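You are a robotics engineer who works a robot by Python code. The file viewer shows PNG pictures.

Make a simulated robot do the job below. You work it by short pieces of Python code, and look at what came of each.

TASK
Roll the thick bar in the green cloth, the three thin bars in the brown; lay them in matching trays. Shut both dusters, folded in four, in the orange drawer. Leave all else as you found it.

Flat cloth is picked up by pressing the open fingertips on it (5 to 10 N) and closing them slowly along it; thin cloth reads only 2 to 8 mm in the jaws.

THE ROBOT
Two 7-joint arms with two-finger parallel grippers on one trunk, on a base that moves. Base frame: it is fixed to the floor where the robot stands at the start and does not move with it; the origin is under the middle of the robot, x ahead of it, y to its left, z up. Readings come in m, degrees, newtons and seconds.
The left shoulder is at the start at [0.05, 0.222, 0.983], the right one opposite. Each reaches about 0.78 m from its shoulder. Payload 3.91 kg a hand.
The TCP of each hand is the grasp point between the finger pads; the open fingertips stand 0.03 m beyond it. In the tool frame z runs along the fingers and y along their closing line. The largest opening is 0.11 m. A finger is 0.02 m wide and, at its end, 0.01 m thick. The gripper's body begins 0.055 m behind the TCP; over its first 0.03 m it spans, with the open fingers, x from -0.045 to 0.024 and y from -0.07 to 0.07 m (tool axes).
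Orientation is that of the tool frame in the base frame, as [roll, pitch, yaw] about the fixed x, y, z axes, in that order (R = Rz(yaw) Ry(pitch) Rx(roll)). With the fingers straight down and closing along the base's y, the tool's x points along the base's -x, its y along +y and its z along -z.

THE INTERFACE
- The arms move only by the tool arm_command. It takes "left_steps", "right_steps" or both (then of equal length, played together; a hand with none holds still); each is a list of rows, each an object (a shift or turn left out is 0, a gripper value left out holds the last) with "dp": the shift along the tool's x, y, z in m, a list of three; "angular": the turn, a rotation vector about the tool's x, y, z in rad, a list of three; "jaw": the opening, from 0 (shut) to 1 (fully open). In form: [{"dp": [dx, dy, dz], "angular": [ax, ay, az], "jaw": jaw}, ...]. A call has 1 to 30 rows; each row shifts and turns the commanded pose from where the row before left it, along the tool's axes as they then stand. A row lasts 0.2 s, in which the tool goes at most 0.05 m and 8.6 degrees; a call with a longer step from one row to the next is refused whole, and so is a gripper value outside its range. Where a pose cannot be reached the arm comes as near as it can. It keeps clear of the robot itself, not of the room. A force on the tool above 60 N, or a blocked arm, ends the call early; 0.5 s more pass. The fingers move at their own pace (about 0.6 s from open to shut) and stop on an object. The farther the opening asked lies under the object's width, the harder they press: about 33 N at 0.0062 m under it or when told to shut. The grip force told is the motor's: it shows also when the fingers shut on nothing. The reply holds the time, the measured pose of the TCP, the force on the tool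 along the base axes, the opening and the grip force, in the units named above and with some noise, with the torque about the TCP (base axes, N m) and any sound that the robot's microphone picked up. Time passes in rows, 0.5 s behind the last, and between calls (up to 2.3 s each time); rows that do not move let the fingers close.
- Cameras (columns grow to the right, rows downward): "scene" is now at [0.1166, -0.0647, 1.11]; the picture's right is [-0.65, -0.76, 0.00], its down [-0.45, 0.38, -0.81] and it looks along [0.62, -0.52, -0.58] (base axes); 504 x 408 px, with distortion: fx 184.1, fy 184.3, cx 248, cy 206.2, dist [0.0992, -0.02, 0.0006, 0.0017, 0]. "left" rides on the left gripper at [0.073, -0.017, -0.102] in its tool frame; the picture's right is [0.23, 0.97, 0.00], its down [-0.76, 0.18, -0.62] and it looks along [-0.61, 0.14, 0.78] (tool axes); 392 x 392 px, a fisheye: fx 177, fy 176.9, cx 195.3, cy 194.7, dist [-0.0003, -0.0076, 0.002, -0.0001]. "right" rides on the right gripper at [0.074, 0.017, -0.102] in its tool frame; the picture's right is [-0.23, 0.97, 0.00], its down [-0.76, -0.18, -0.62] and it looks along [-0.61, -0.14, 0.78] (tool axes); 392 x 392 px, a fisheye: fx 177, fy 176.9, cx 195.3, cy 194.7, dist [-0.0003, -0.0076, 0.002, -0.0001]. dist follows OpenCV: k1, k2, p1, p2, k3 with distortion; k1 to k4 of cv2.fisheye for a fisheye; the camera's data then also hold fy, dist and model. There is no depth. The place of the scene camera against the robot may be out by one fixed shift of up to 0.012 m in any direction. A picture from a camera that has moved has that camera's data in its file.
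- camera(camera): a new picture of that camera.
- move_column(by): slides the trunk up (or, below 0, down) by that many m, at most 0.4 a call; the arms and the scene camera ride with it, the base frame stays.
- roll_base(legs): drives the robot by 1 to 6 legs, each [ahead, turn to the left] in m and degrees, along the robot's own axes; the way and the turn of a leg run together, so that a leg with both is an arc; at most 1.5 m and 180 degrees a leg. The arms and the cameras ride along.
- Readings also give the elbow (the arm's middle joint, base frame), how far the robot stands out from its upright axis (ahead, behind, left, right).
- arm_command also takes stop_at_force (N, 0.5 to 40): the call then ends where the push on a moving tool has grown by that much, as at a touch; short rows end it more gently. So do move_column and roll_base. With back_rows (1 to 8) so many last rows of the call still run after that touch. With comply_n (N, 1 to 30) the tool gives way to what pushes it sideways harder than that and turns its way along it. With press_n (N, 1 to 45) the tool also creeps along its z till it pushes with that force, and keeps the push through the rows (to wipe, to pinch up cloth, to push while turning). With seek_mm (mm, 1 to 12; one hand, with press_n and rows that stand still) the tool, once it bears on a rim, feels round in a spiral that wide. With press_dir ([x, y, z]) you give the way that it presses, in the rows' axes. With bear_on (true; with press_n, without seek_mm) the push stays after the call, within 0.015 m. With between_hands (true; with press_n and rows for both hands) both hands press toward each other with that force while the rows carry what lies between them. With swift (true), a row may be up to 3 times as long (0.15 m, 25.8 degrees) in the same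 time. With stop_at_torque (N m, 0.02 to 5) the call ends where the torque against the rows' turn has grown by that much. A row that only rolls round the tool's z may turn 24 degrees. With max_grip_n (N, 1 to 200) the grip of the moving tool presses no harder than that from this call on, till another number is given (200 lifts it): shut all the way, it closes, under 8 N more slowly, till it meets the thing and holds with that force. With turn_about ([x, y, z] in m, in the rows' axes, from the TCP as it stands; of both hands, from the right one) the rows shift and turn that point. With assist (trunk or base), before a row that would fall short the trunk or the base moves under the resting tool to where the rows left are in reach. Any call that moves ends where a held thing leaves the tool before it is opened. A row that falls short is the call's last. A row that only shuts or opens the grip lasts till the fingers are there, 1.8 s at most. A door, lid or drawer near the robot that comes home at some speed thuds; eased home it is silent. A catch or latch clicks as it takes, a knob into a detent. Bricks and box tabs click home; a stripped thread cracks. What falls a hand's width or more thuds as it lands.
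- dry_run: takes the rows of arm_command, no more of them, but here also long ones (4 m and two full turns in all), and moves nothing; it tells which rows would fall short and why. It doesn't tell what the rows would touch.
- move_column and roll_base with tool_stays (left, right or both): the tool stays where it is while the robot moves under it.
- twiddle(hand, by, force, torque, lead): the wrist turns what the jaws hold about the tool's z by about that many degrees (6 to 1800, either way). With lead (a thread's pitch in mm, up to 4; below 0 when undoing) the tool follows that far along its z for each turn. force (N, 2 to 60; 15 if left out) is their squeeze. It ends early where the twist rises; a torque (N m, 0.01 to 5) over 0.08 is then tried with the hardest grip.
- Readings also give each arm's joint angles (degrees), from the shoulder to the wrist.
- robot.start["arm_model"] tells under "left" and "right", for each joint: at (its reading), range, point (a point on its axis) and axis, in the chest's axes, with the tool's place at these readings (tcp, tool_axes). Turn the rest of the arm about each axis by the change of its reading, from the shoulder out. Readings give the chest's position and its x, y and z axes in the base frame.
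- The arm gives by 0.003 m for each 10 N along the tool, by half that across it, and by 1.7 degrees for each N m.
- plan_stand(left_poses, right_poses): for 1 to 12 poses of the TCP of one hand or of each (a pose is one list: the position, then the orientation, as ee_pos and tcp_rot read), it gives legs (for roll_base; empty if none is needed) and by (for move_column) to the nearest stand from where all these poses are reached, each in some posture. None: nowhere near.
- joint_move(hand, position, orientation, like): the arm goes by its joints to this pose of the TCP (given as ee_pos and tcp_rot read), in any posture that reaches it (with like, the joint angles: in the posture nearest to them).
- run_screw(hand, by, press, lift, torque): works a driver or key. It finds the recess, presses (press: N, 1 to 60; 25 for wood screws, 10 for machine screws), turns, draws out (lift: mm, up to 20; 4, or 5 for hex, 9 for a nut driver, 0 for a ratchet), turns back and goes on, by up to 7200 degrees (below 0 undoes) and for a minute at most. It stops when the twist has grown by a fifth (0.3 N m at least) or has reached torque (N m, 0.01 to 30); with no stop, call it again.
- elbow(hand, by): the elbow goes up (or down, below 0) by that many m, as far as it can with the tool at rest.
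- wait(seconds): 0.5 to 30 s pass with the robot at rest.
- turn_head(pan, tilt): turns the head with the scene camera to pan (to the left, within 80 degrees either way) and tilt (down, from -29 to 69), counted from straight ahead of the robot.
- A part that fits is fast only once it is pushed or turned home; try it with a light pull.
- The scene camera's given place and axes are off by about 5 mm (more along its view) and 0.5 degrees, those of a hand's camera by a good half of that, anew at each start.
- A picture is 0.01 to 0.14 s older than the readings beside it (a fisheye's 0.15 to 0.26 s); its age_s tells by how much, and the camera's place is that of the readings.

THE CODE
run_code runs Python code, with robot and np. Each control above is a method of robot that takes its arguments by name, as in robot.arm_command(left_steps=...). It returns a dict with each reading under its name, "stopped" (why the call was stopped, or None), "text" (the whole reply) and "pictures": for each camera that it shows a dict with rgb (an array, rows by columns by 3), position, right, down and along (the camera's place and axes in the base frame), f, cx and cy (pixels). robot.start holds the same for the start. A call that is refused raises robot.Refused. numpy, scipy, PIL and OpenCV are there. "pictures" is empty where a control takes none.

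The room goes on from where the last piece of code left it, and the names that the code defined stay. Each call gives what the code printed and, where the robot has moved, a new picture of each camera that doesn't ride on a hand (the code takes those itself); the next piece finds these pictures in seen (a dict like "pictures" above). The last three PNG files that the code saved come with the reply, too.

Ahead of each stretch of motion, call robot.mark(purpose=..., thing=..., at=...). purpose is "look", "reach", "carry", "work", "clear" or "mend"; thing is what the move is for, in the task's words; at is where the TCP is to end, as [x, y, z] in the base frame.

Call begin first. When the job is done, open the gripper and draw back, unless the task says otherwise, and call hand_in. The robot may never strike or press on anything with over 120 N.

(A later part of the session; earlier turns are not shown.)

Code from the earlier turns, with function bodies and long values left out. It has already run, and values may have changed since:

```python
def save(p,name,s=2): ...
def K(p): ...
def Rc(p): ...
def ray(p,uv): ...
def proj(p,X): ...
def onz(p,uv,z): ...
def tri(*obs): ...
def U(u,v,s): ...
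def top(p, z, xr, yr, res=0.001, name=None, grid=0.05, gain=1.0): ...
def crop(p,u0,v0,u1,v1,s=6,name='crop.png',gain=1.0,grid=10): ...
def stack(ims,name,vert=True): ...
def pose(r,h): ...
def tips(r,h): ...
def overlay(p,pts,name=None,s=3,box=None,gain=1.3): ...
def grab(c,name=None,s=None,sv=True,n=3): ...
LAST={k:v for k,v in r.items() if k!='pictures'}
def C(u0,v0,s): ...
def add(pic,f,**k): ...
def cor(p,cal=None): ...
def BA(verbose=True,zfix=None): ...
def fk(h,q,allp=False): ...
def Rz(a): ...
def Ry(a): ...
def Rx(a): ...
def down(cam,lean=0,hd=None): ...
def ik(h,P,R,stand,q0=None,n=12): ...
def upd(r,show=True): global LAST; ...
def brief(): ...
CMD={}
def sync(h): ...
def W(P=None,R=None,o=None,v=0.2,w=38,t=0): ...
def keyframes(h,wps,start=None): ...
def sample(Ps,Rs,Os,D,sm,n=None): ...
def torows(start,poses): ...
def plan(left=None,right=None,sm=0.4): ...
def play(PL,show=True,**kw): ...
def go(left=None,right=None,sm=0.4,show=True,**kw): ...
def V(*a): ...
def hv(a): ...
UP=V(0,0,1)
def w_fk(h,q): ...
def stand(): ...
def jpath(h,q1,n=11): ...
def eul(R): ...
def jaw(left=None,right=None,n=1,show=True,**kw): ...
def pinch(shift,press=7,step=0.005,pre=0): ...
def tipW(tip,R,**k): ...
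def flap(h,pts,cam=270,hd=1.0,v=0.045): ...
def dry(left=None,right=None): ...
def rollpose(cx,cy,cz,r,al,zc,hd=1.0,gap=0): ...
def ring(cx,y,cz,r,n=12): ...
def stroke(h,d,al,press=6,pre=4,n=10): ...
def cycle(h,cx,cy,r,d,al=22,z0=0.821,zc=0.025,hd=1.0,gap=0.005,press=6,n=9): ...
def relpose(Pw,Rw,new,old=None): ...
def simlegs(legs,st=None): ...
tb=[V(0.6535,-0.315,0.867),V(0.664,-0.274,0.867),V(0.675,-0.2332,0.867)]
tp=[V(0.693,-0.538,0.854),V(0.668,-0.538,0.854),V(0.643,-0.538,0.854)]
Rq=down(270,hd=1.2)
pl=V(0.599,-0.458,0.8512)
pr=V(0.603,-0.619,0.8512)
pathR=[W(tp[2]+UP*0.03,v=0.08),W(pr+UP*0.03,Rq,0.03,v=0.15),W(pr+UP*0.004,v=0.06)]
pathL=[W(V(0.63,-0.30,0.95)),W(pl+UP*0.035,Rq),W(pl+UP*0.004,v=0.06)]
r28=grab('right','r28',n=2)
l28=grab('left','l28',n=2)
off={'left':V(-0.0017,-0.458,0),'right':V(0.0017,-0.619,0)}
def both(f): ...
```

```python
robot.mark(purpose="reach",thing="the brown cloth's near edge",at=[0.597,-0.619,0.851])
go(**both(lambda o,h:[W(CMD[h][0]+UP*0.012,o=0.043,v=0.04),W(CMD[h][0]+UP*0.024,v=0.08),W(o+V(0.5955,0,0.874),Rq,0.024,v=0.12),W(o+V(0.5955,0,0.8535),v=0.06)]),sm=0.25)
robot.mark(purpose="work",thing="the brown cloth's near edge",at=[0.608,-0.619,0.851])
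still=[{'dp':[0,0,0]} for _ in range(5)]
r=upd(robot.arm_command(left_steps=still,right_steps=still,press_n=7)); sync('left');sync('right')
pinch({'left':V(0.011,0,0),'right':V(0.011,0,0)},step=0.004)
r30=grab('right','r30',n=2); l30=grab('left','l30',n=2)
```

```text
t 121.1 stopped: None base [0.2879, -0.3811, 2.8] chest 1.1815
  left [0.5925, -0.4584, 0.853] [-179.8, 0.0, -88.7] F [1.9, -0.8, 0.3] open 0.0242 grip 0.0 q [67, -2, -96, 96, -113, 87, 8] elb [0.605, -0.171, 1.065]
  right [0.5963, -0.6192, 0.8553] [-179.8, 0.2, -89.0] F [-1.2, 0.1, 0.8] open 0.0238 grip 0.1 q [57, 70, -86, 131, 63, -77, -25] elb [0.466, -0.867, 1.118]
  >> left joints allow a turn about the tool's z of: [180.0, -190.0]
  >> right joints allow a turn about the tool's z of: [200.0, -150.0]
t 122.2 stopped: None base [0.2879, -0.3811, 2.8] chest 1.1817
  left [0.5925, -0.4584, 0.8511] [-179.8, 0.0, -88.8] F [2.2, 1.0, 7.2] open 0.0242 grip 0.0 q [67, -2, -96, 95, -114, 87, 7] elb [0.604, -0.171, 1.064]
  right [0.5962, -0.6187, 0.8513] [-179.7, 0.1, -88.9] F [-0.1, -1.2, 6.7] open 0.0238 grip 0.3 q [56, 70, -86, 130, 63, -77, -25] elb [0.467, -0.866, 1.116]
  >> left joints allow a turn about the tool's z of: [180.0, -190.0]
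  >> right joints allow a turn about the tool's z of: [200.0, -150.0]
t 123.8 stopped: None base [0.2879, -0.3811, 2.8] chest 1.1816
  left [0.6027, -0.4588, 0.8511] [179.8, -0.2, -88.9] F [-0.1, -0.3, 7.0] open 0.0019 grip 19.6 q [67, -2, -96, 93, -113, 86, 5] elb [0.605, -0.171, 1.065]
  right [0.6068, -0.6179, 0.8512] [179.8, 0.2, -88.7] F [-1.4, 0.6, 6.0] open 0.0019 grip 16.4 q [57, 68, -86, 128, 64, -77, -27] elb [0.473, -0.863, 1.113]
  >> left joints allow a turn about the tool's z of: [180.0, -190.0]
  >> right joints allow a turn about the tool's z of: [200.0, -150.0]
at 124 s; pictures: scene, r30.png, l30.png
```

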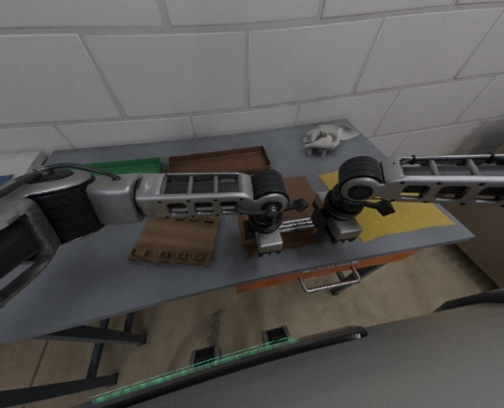

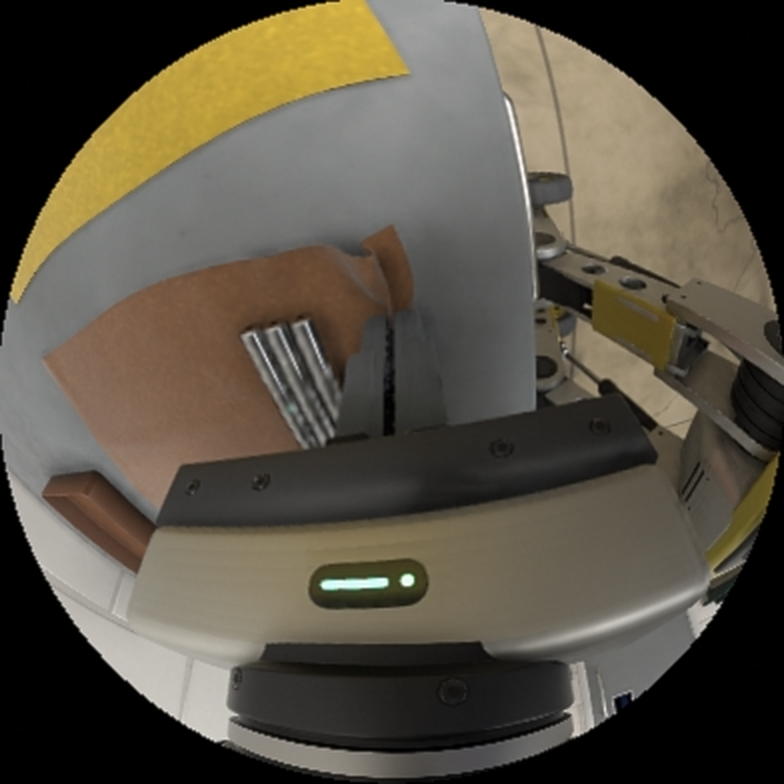

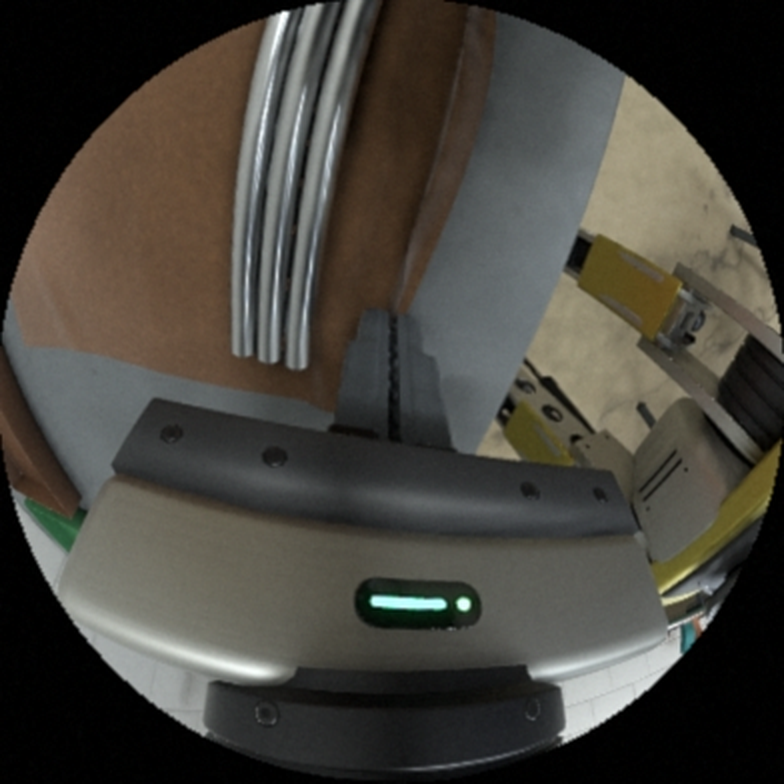

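```python
pts=[(0.011,0.835,0),(0.024,0.8405,0),(0.050,0.840,-4),(0.075,0.839,-10)]
pL,pR=flap('left',pts,hd=1.2,v=0.04),flap('right',pts,hd=1.2,v=0.04)
dry(left=pL,right=pR)
robot.mark(purpose="work",thing="the brown cloth's edge, over the thin bars",at=pR[-1]['P'].tolist())
go(left=pL,right=pR,sm=0.3)
r31=grab('right','r31',n=2); l31=grab('left','l31',n=2)
stack([top(cor(l31),0.829,(0.60,0.74),(-0.56,-0.38),0.0003,grid=0.01,gain=1.2),top(cor(r31),0.829,(0.60,0.74),(-0.70,-0.54),0.0003,grid=0.01,gain=1.2)],'a.png',False)
```

```text
every row is in reach
t 126.8 stopped: None base [0.2879, -0.3811, 2.8] chest 1.1815
  left [0.6835, -0.4561, 0.8664] [170.3, 0.2, -88.7] F [-0.4, -2.6, 1.0] open 0.0019 grip 19.9 q [70, -5, -89, 69, -100, 89, -17] elb [0.61, -0.189, 1.082]
  right [0.6872, -0.6167, 0.8672] [170.3, 0.0, -88.8] F [-0.8, 0.4, 0.0] open 0.0019 grip 17.1 q [64, 56, -81, 105, 80, -88, -40] elb [0.528, -0.827, 1.104]
  >> left joints allow a turn about the tool's z of: [150.0, -190.0]
  >> right joints allow a turn about the tool's z of: [210.0, -130.0]
at 129 s; pictures: scene, r31.png, l31.png, a.png
```

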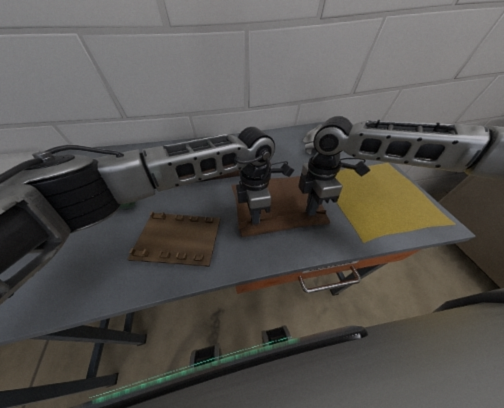

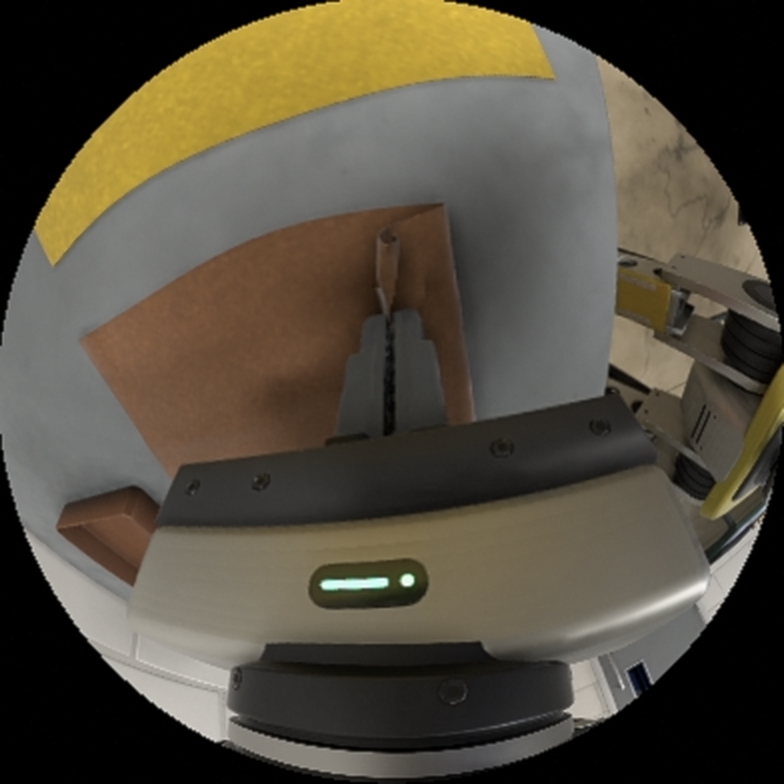

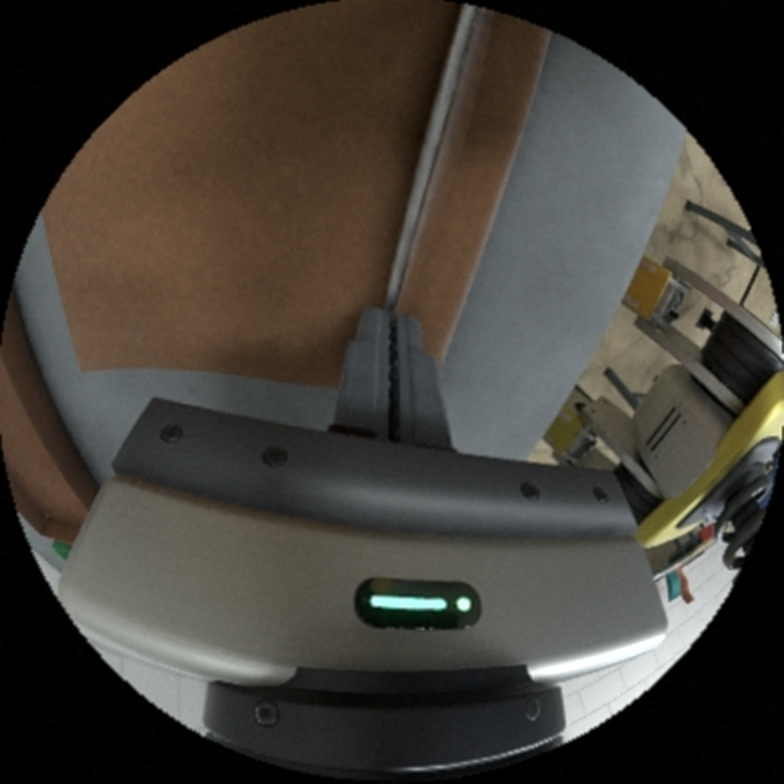

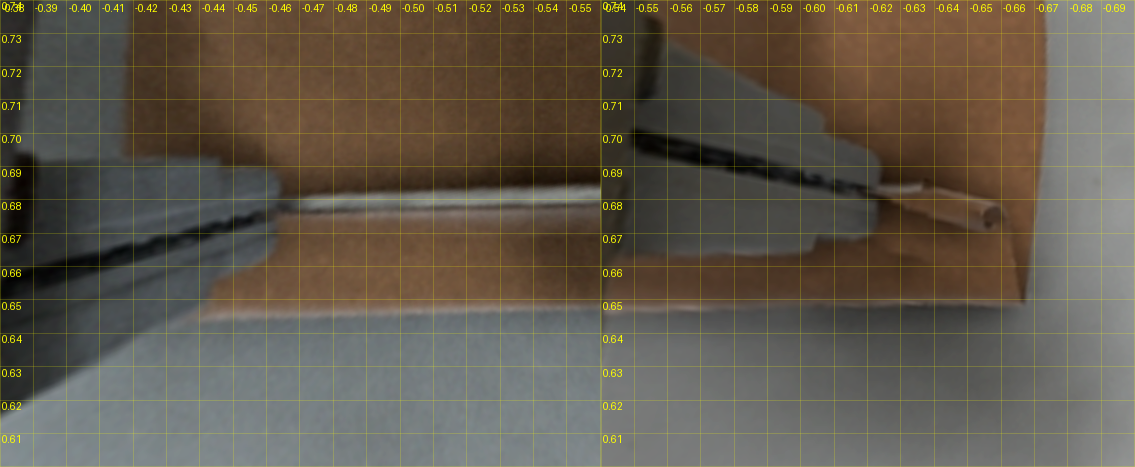

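```python
robot.mark(purpose="clear",thing="the brown cloth's edge",at=(CMD['right'][0]+V(0.03,0,0.03)).tolist())
go(**both(lambda o,h:[W(CMD[h][0]+V(0.005,0,0.0005),o=0.010,t=0.4)]),sm=0.2)
r32=grab('right','r32',n=2,sv=False); l32=grab('left','l32',n=2,sv=False)
stack([crop(r32,150,85,250,230,7,None,1.4),crop(l32,165,0,285,205,5,None,1.4)],'a.png',False)
```

```text
t 129.8 stopped: None base [0.2879, -0.3811, 2.8] chest 1.1815
  left [0.6887, -0.4562, 0.8663] [170.4, 0.3, -88.7] F [-0.6, -1.3, -0.1] open 0.0096 grip 0.1 q [70, -6, -89, 68, -100, 89, -18] elb [0.61, -0.191, 1.083]
  right [0.6929, -0.617, 0.8669] [170.3, -0.1, -88.8] F [-0.2, -0.9, -1.2] open 0.0096 grip 0.1 q [64, 55, -81, 103, 80, -88, -41] elb [0.531, -0.824, 1.103]
  >> left joints allow a turn about the tool's z of: [150.0, -190.0]
  >> right joints allow a turn about the tool's z of: [210.0, -130.0]
at 130 s; pictures: scene, a.png
```

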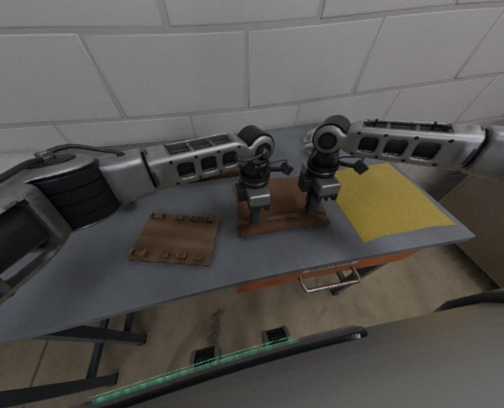

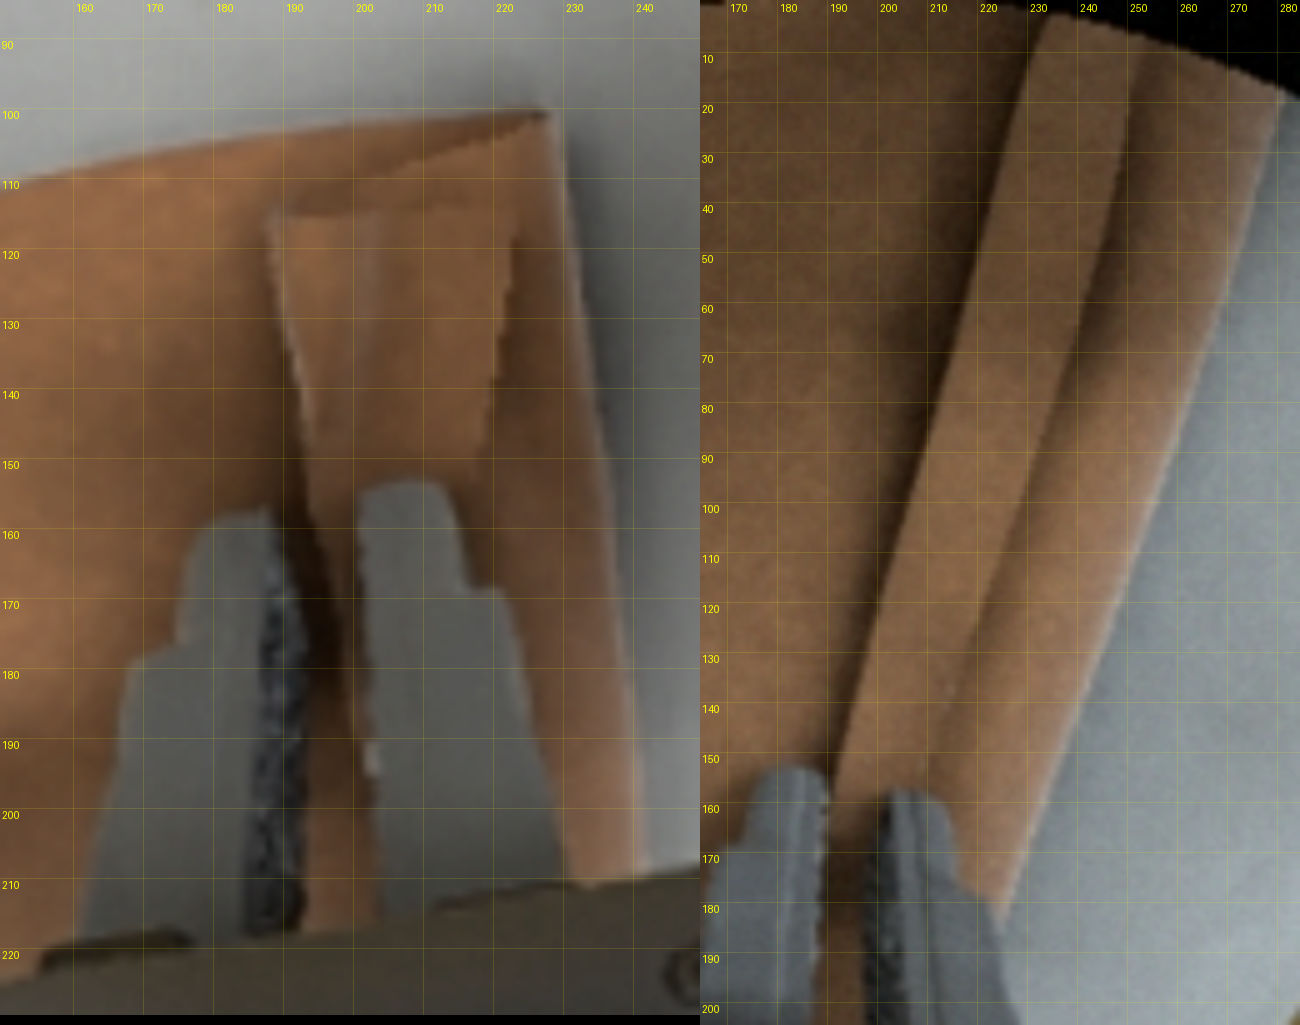

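```python
Rv=down(360,hd=1.2); RLs2=Rx(-58)@Rq; Ls2=V(0.73,-0.26,0.91)
PL,PR=CMD['left'][0],CMD['right'][0]
t1=V(0.653,-0.538,0.873)
pL=[W(PL+V(0.008,0,0.025),v=0.06),W(Ls2,RLs2,0.03),W(t=0.1),W(t=0.1)]
pR=[W(PR+V(0.008,0,0.025),v=0.06),W(V(0.675,-0.575,0.90),down(320,hd=1.2),0.07),W(t1+UP*0.018,Rv,0.11),W(t1,v=0.06)]
dry(left=pL,right=pR+[W(t1+V(0.22,0,0))])
robot.mark(purpose="reach",thing="the brown roll",at=t1.tolist())
go(left=pL,right=pR,sm=0.3)
r33=grab('right','r33',n=2); l33=grab('left','l33',n=3)
crop(l33,170,50,290,160,9,'a.png',1.3)
```

```text
every row is in reach
t 133.9 stopped: None base [0.2879, -0.3811, 2.8] chest 1.1813
  left [0.7309, -0.2592, 0.9087] [178.5, -57.7, -88.0] F [-0.6, -3.2, -2.3] open 0.0295 grip 0.1 q [44, 45, -57, 91, -67, 60, -70] elb [0.484, 0.051, 1.03]
  right [0.6545, -0.5391, 0.8703] [179.7, 0.1, 0.9] F [-0.7, -0.1, 1.0] open 0.1099 grip 0.1 q [67, 50, -88, 119, 69, -84, -108] elb [0.552, -0.805, 1.1]
  >> left joints allow a turn about the tool's z of: [100.0, -300.0]
  >> right joints allow a turn about the tool's z of: [300.0, -60.0]
at 134 s; pictures: scene, r33.png, l33.png, a.png
```

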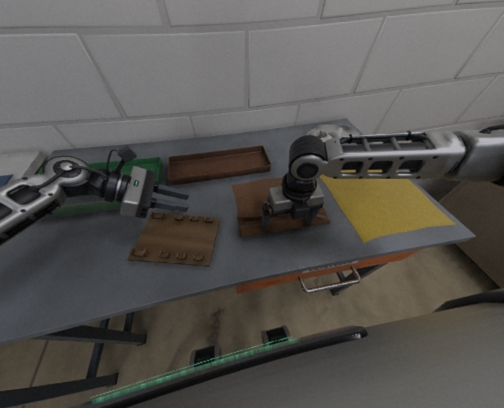

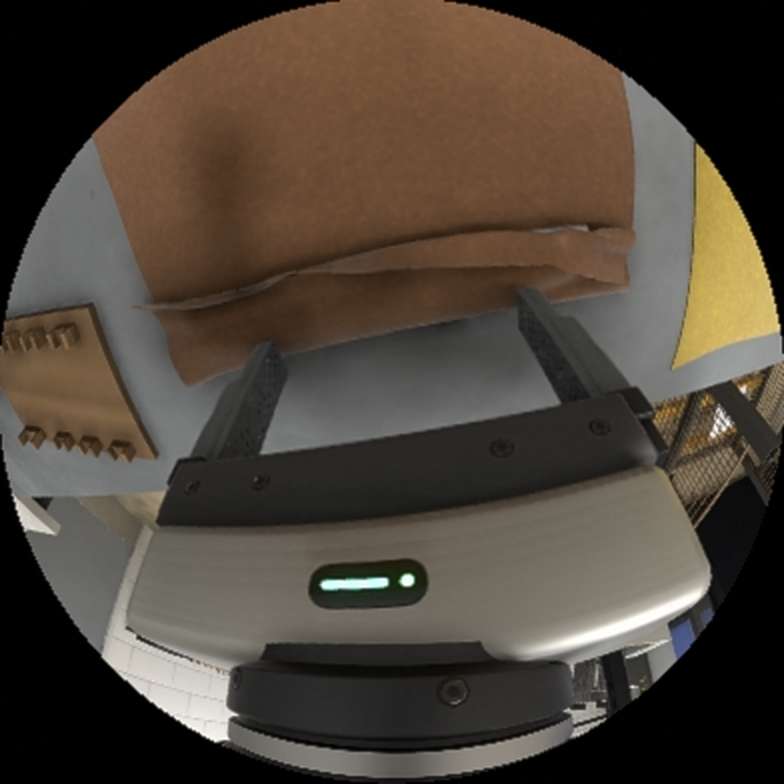

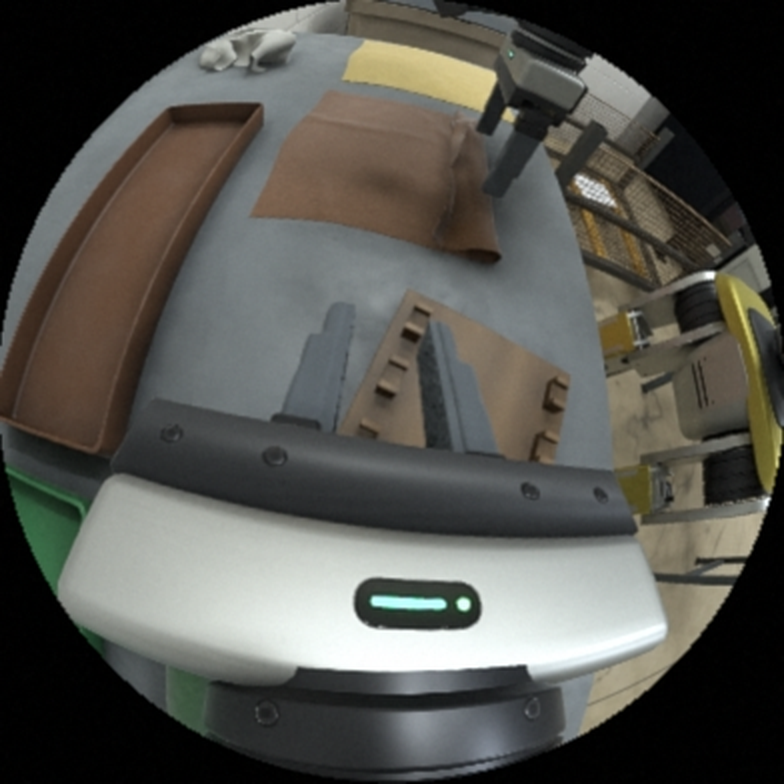

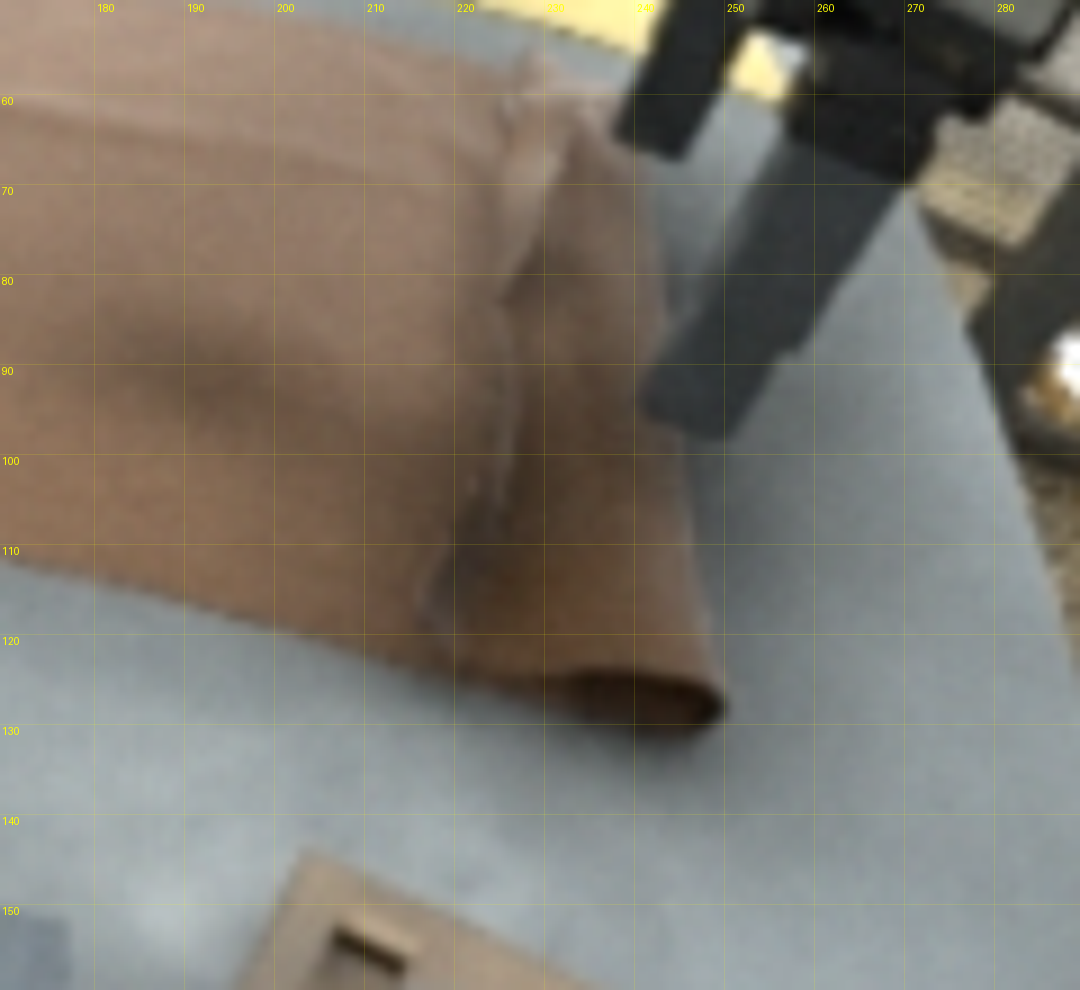

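```python
stack([top(cor(r33),0.828,(0.62,0.76),(-0.70,-0.38),0.0003,grid=0.01,gain=1.3),top(cor(l33),0.828,(0.62,0.76),(-0.70,-0.38),0.0003,grid=0.01,gain=1.3)],'a.png')
```

```text
at 134 s; pictures: a.png
```

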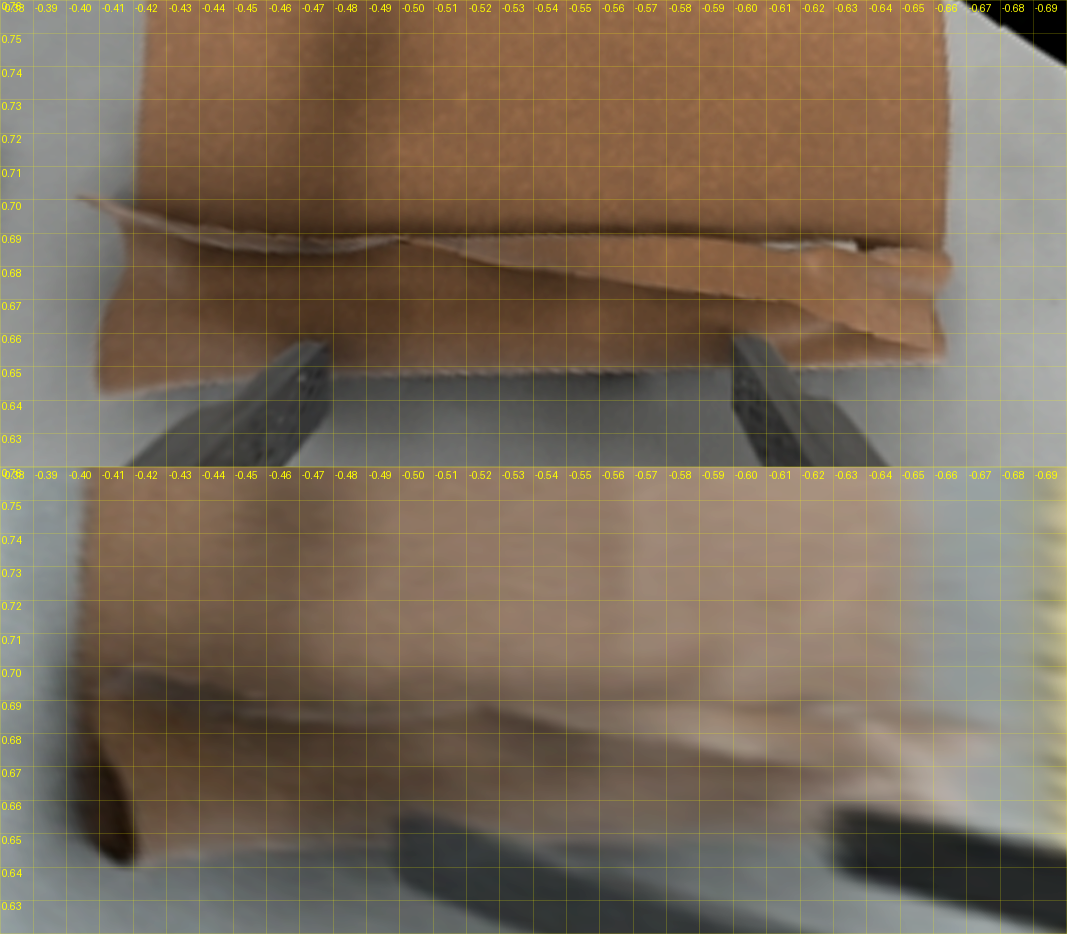

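```python
def tstroke(h,dx,press=7,pre=0,n=6,hd=1.2):
    R=CMD[h][1]; w=np.sin(np.linspace(0,np.pi,n+2)[1:-1])**0.5; w/=w.sum()
    rows=[{'dp':[0,0,0]} for _ in range(pre)]+[{'dp':(R.T@hv(hd)*dx*k).tolist()} for k in w]
    r=upd(robot.arm_command(**{h+'_steps':rows},press_n=press,press_dir=(R.T@-UP).tolist())); sync(h); return r
robot.mark(purpose="work",thing="the thin bars in the brown cloth",at=[0.713,-0.538,0.865])
upd(robot.arm_command(right_steps=[{'dp':[0,0,0]}]*5,press_n=7)); sync('right')
tstroke('right',0.034,n=6)
r34=grab('right','r34',n=2); l34=grab('left','l34',n=3,sv=False)
crop(l34,160,50,280,160,9,'a.png',1.3)
```

```text
t 135.2 stopped: None base [0.2879, -0.3811, 2.8] chest 1.1814
  left [0.7307, -0.2591, 0.9088] [178.5, -57.7, -88.0] F [-2.0, -1.6, -0.9] open 0.0295 grip 0.0 q [44, 45, -57, 91, -67, 60, -70] elb [0.484, 0.051, 1.031]
  right [0.6546, -0.5386, 0.8637] [179.9, 0.0, 0.9] F [-1.2, 0.4, 5.7] open 0.1099 grip 0.0 q [66, 50, -88, 118, 68, -83, -108] elb [0.551, -0.804, 1.097]
  >> right joints allow a turn about the tool's z of: [300.0, -60.0]
t 137.0 stopped: None base [0.2879, -0.3811, 2.8] chest 1.1813
  left [0.7305, -0.259, 0.9089] [178.5, -57.7, -88.1] F [-1.1, -1.2, -1.1] open 0.0295 grip 0.1 q [44, 45, -57, 91, -67, 60, -70] elb [0.484, 0.051, 1.031]
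  right [0.6876, -0.5376, 0.8637] [180.0, 0.0, 0.9] F [-2.1, 1.3, 7.8] open 0.1099 grip 0.0 q [67, 47, -87, 111, 70, -83, -113] elb [0.562, -0.794, 1.097]
  >> right joints allow a turn about the tool's z of: [310.0, -60.0]
at 138 s; pictures: scene, r34.png, a.png
```

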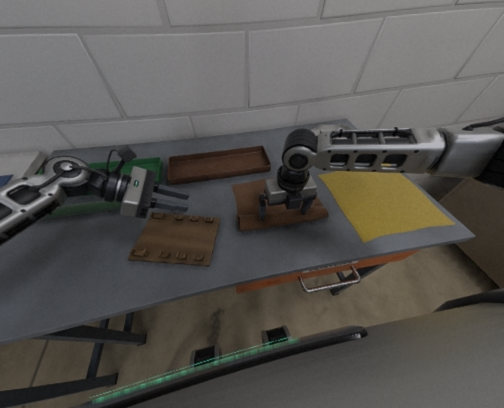

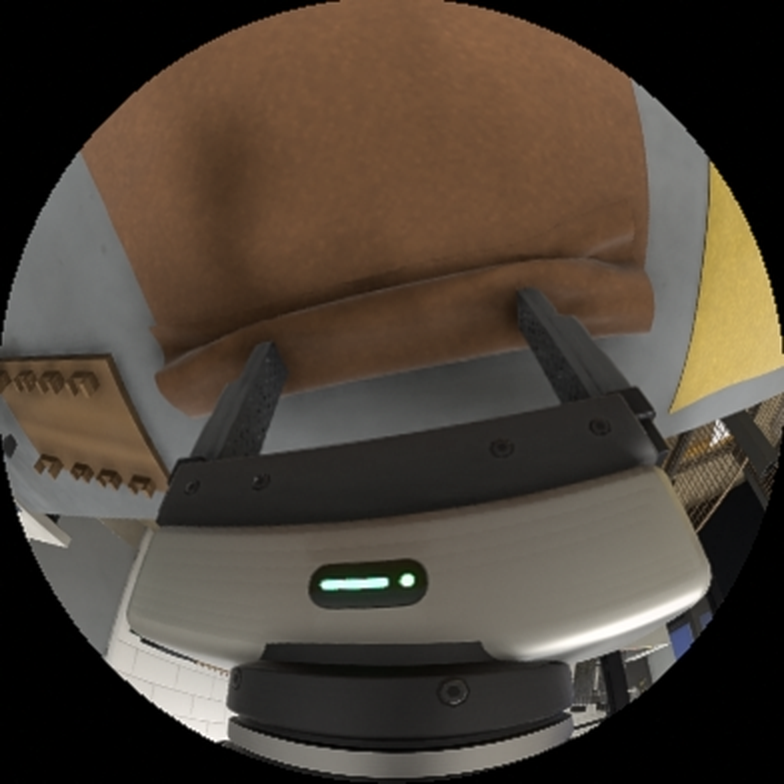

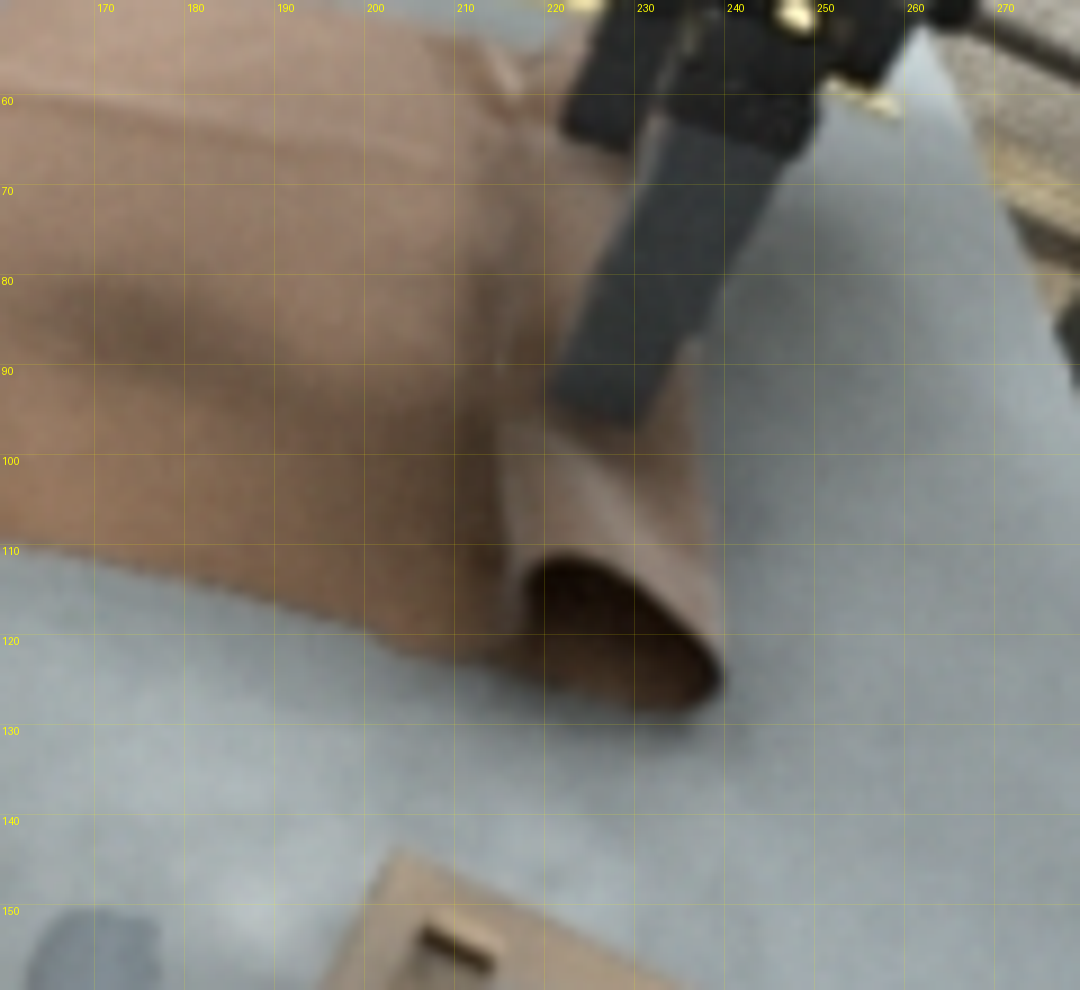

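```python
tstroke('right',0.026,n=5)
def lookroll(x0,tag):
    global rr_,ll_
    rr_=grab('right','r'+tag,n=2,sv=False); ll_=grab('left','l'+tag,n=2,sv=False)
    top(cor(rr_),0.829,(x0-0.06,x0+0.08),(-0.70,-0.38),0.0003,'a.png',grid=0.01,gain=1.3)
    u=proj(cor(ll_),[x0,-0.41,0.83])[0]; crop(ll_,int(u[0])-60,45,int(u[0])+50,145,8,'b.png',1.3)
lookroll(0.70,'35')
```

```text
t 139.0 stopped: None base [0.2879, -0.3811, 2.8] chest 1.1812
  left [0.7307, -0.259, 0.9087] [178.5, -57.7, -88.0] F [-2.4, -0.8, -1.0] open 0.0295 grip 0.0 q [44, 45, -57, 91, -67, 60, -70] elb [0.484, 0.051, 1.03]
  right [0.7145, -0.5372, 0.8646] [180.0, 0.1, 0.9] F [-2.3, 0.1, 5.3] open 0.1099 grip 0.1 q [68, 45, -86, 105, 72, -83, -117] elb [0.571, -0.784, 1.098]
  >> right joints allow a turn about the tool's z of: [310.0, -50.0]
at 141 s; pictures: scene, a.png, b.png
```

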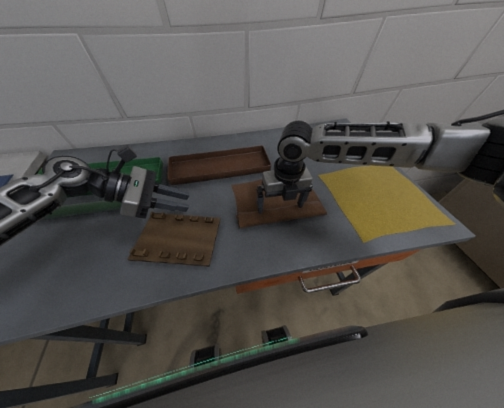

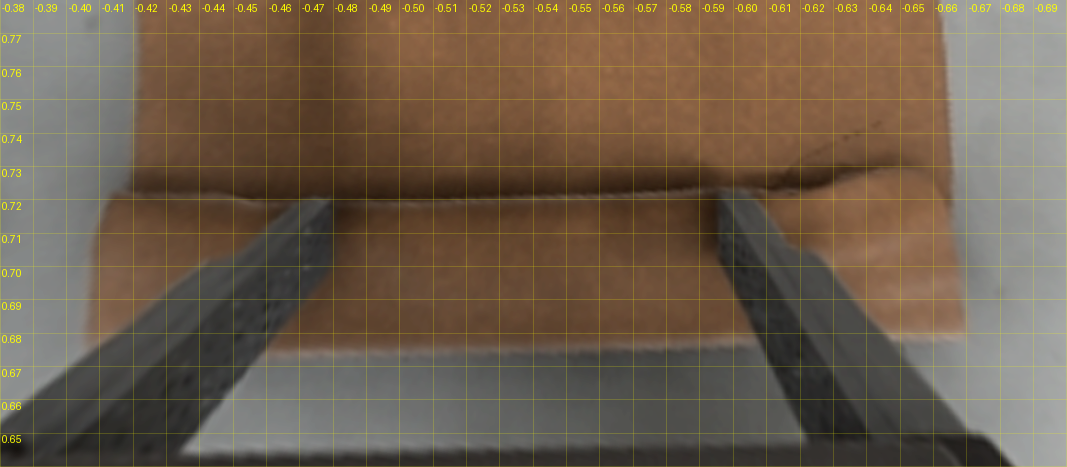

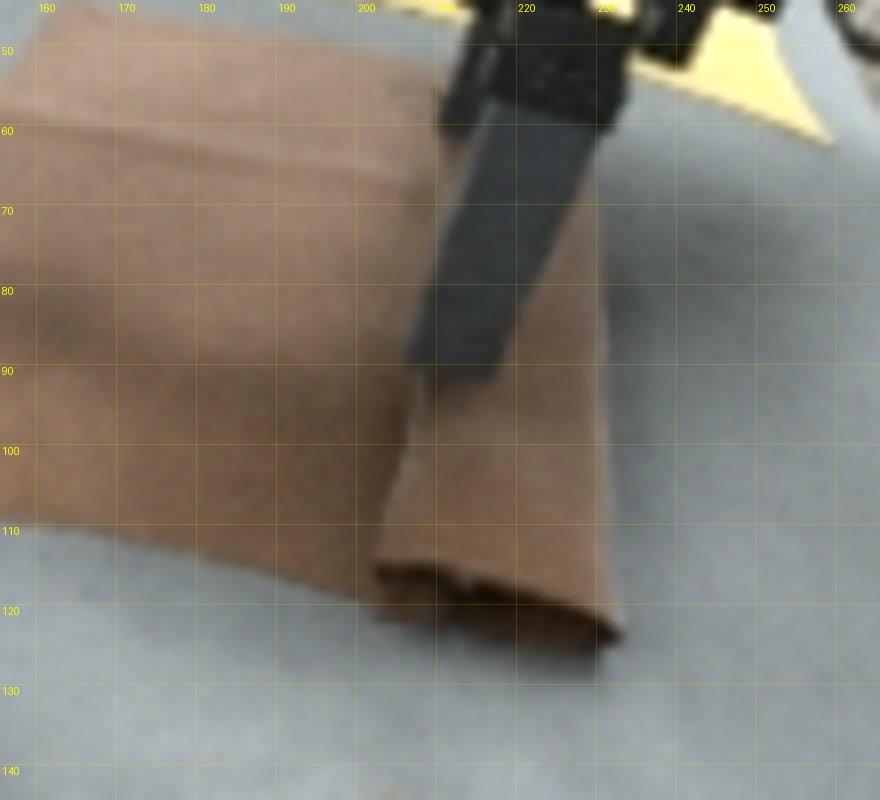

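```python
def tcycle(h,xs,dx,y=-0.537,lift=0.011,press=7):
    P,R,_=CMD[h]; z=P[2]
    go(**{h:[W(P+UP*lift,v=0.06),W(V(xs,y,z+lift+0.001),Rv,v=0.1),W(V(xs,y,z+0.0015),v=0.05)]},sm=0.15,show=False)
    return tstroke(h,dx,press,pre=3,n=max(4,int(round(dx/0.007))))
robot.mark(purpose="work",thing="the thin bars in the brown cloth",at=[0.746,-0.536,0.866])
tcycle('right',0.681,0.066)
lookroll(0.73,'36')
```

```text
t 145.6 stopped: None base [0.2879, -0.3811, 2.8] chest 1.1813
  left [0.7307, -0.259, 0.9088] [178.5, -57.7, -88.0] F [-1.9, -2.6, 0.4] open 0.0295 grip 0.1 q [44, 45, -57, 91, -67, 60, -70] elb [0.484, 0.051, 1.031]
  right [0.7466, -0.5358, 0.864] [180.0, -0.4, 1.3] F [-2.2, 0.9, 5.6] open 0.1099 grip 0.1 q [68, 41, -85, 97, 72, -83, -122] elb [0.581, -0.769, 1.096]
  >> right joints allow a turn about the tool's z of: [320.0, -50.0]
at 146 s; pictures: scene, a.png, b.png
```

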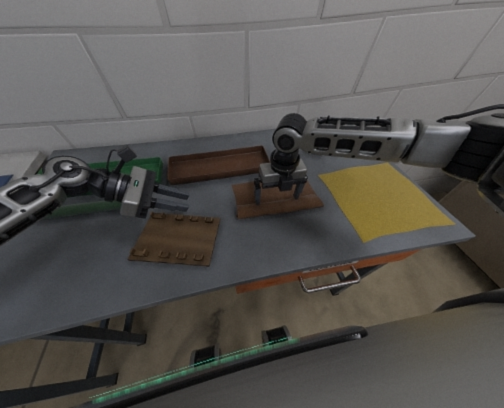

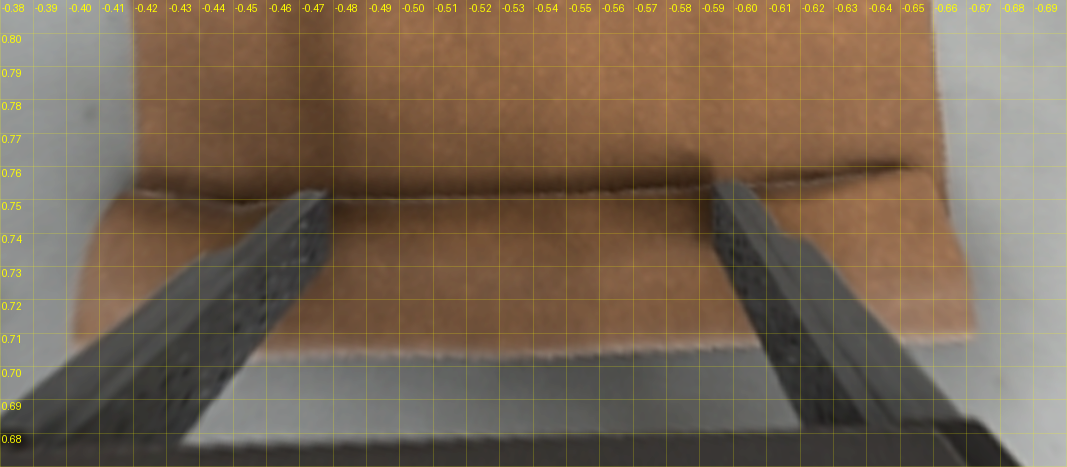

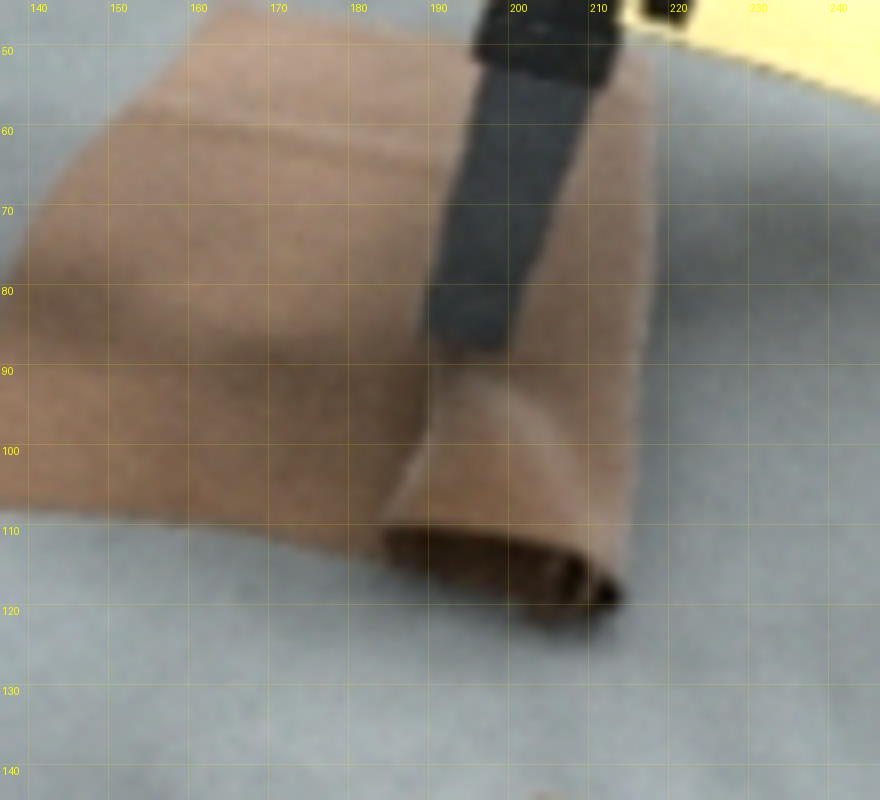

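```python
robot.mark(purpose="work",thing="the thin bars in the brown cloth",at=[0.806,-0.534,0.866])
tcycle('right',0.712,0.064,y=-0.5365)
rm=grab('right',n=1); a=top(cor(rm),0.829,(0.70,0.82),(-0.70,-0.38),0.0003,grid=0.01,gain=1.3); a.save('c.png')
tcycle('right',0.742,0.064,y=-0.536)
lookroll(0.79,'37')
```

```text
t 150.0 stopped: None base [0.2879, -0.3811, 2.8] chest 1.1813
  left [0.7307, -0.259, 0.9087] [178.5, -57.7, -88.0] F [0.1, -0.5, -0.6] open 0.0295 grip 0.0 q [44, 45, -57, 91, -67, 60, -70] elb [0.484, 0.051, 1.03]
  right [0.7756, -0.5351, 0.864] [180.0, 0.1, 1.2] F [-2.2, 1.2, 5.8] open 0.1099 grip 0.0 q [69, 38, -84, 88, 74, -83, -128] elb [0.592, -0.753, 1.094]
  >> right joints allow a turn about the tool's z of: [320.0, -40.0]
t 154.2 stopped: None base [0.2879, -0.3811, 2.8] chest 1.1813
  left [0.7306, -0.259, 0.9088] [178.5, -57.7, -88.0] F [-2.9, -1.8, -1.0] open 0.0295 grip 0.1 q [44, 45, -57, 91, -67, 60, -70] elb [0.484, 0.051, 1.03]
  right [0.8052, -0.5342, 0.8644] [180.0, 0.3, 1.3] F [-2.8, 0.3, 5.2] open 0.1099 grip 0.0 q [70, 34, -82, 79, 74, -83, -133] elb [0.603, -0.735, 1.094]
  >> right joints allow a turn about the tool's z of: [360.0, -40.0]
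at 154 s; pictures: scene, c.png, a.png, b.png
```

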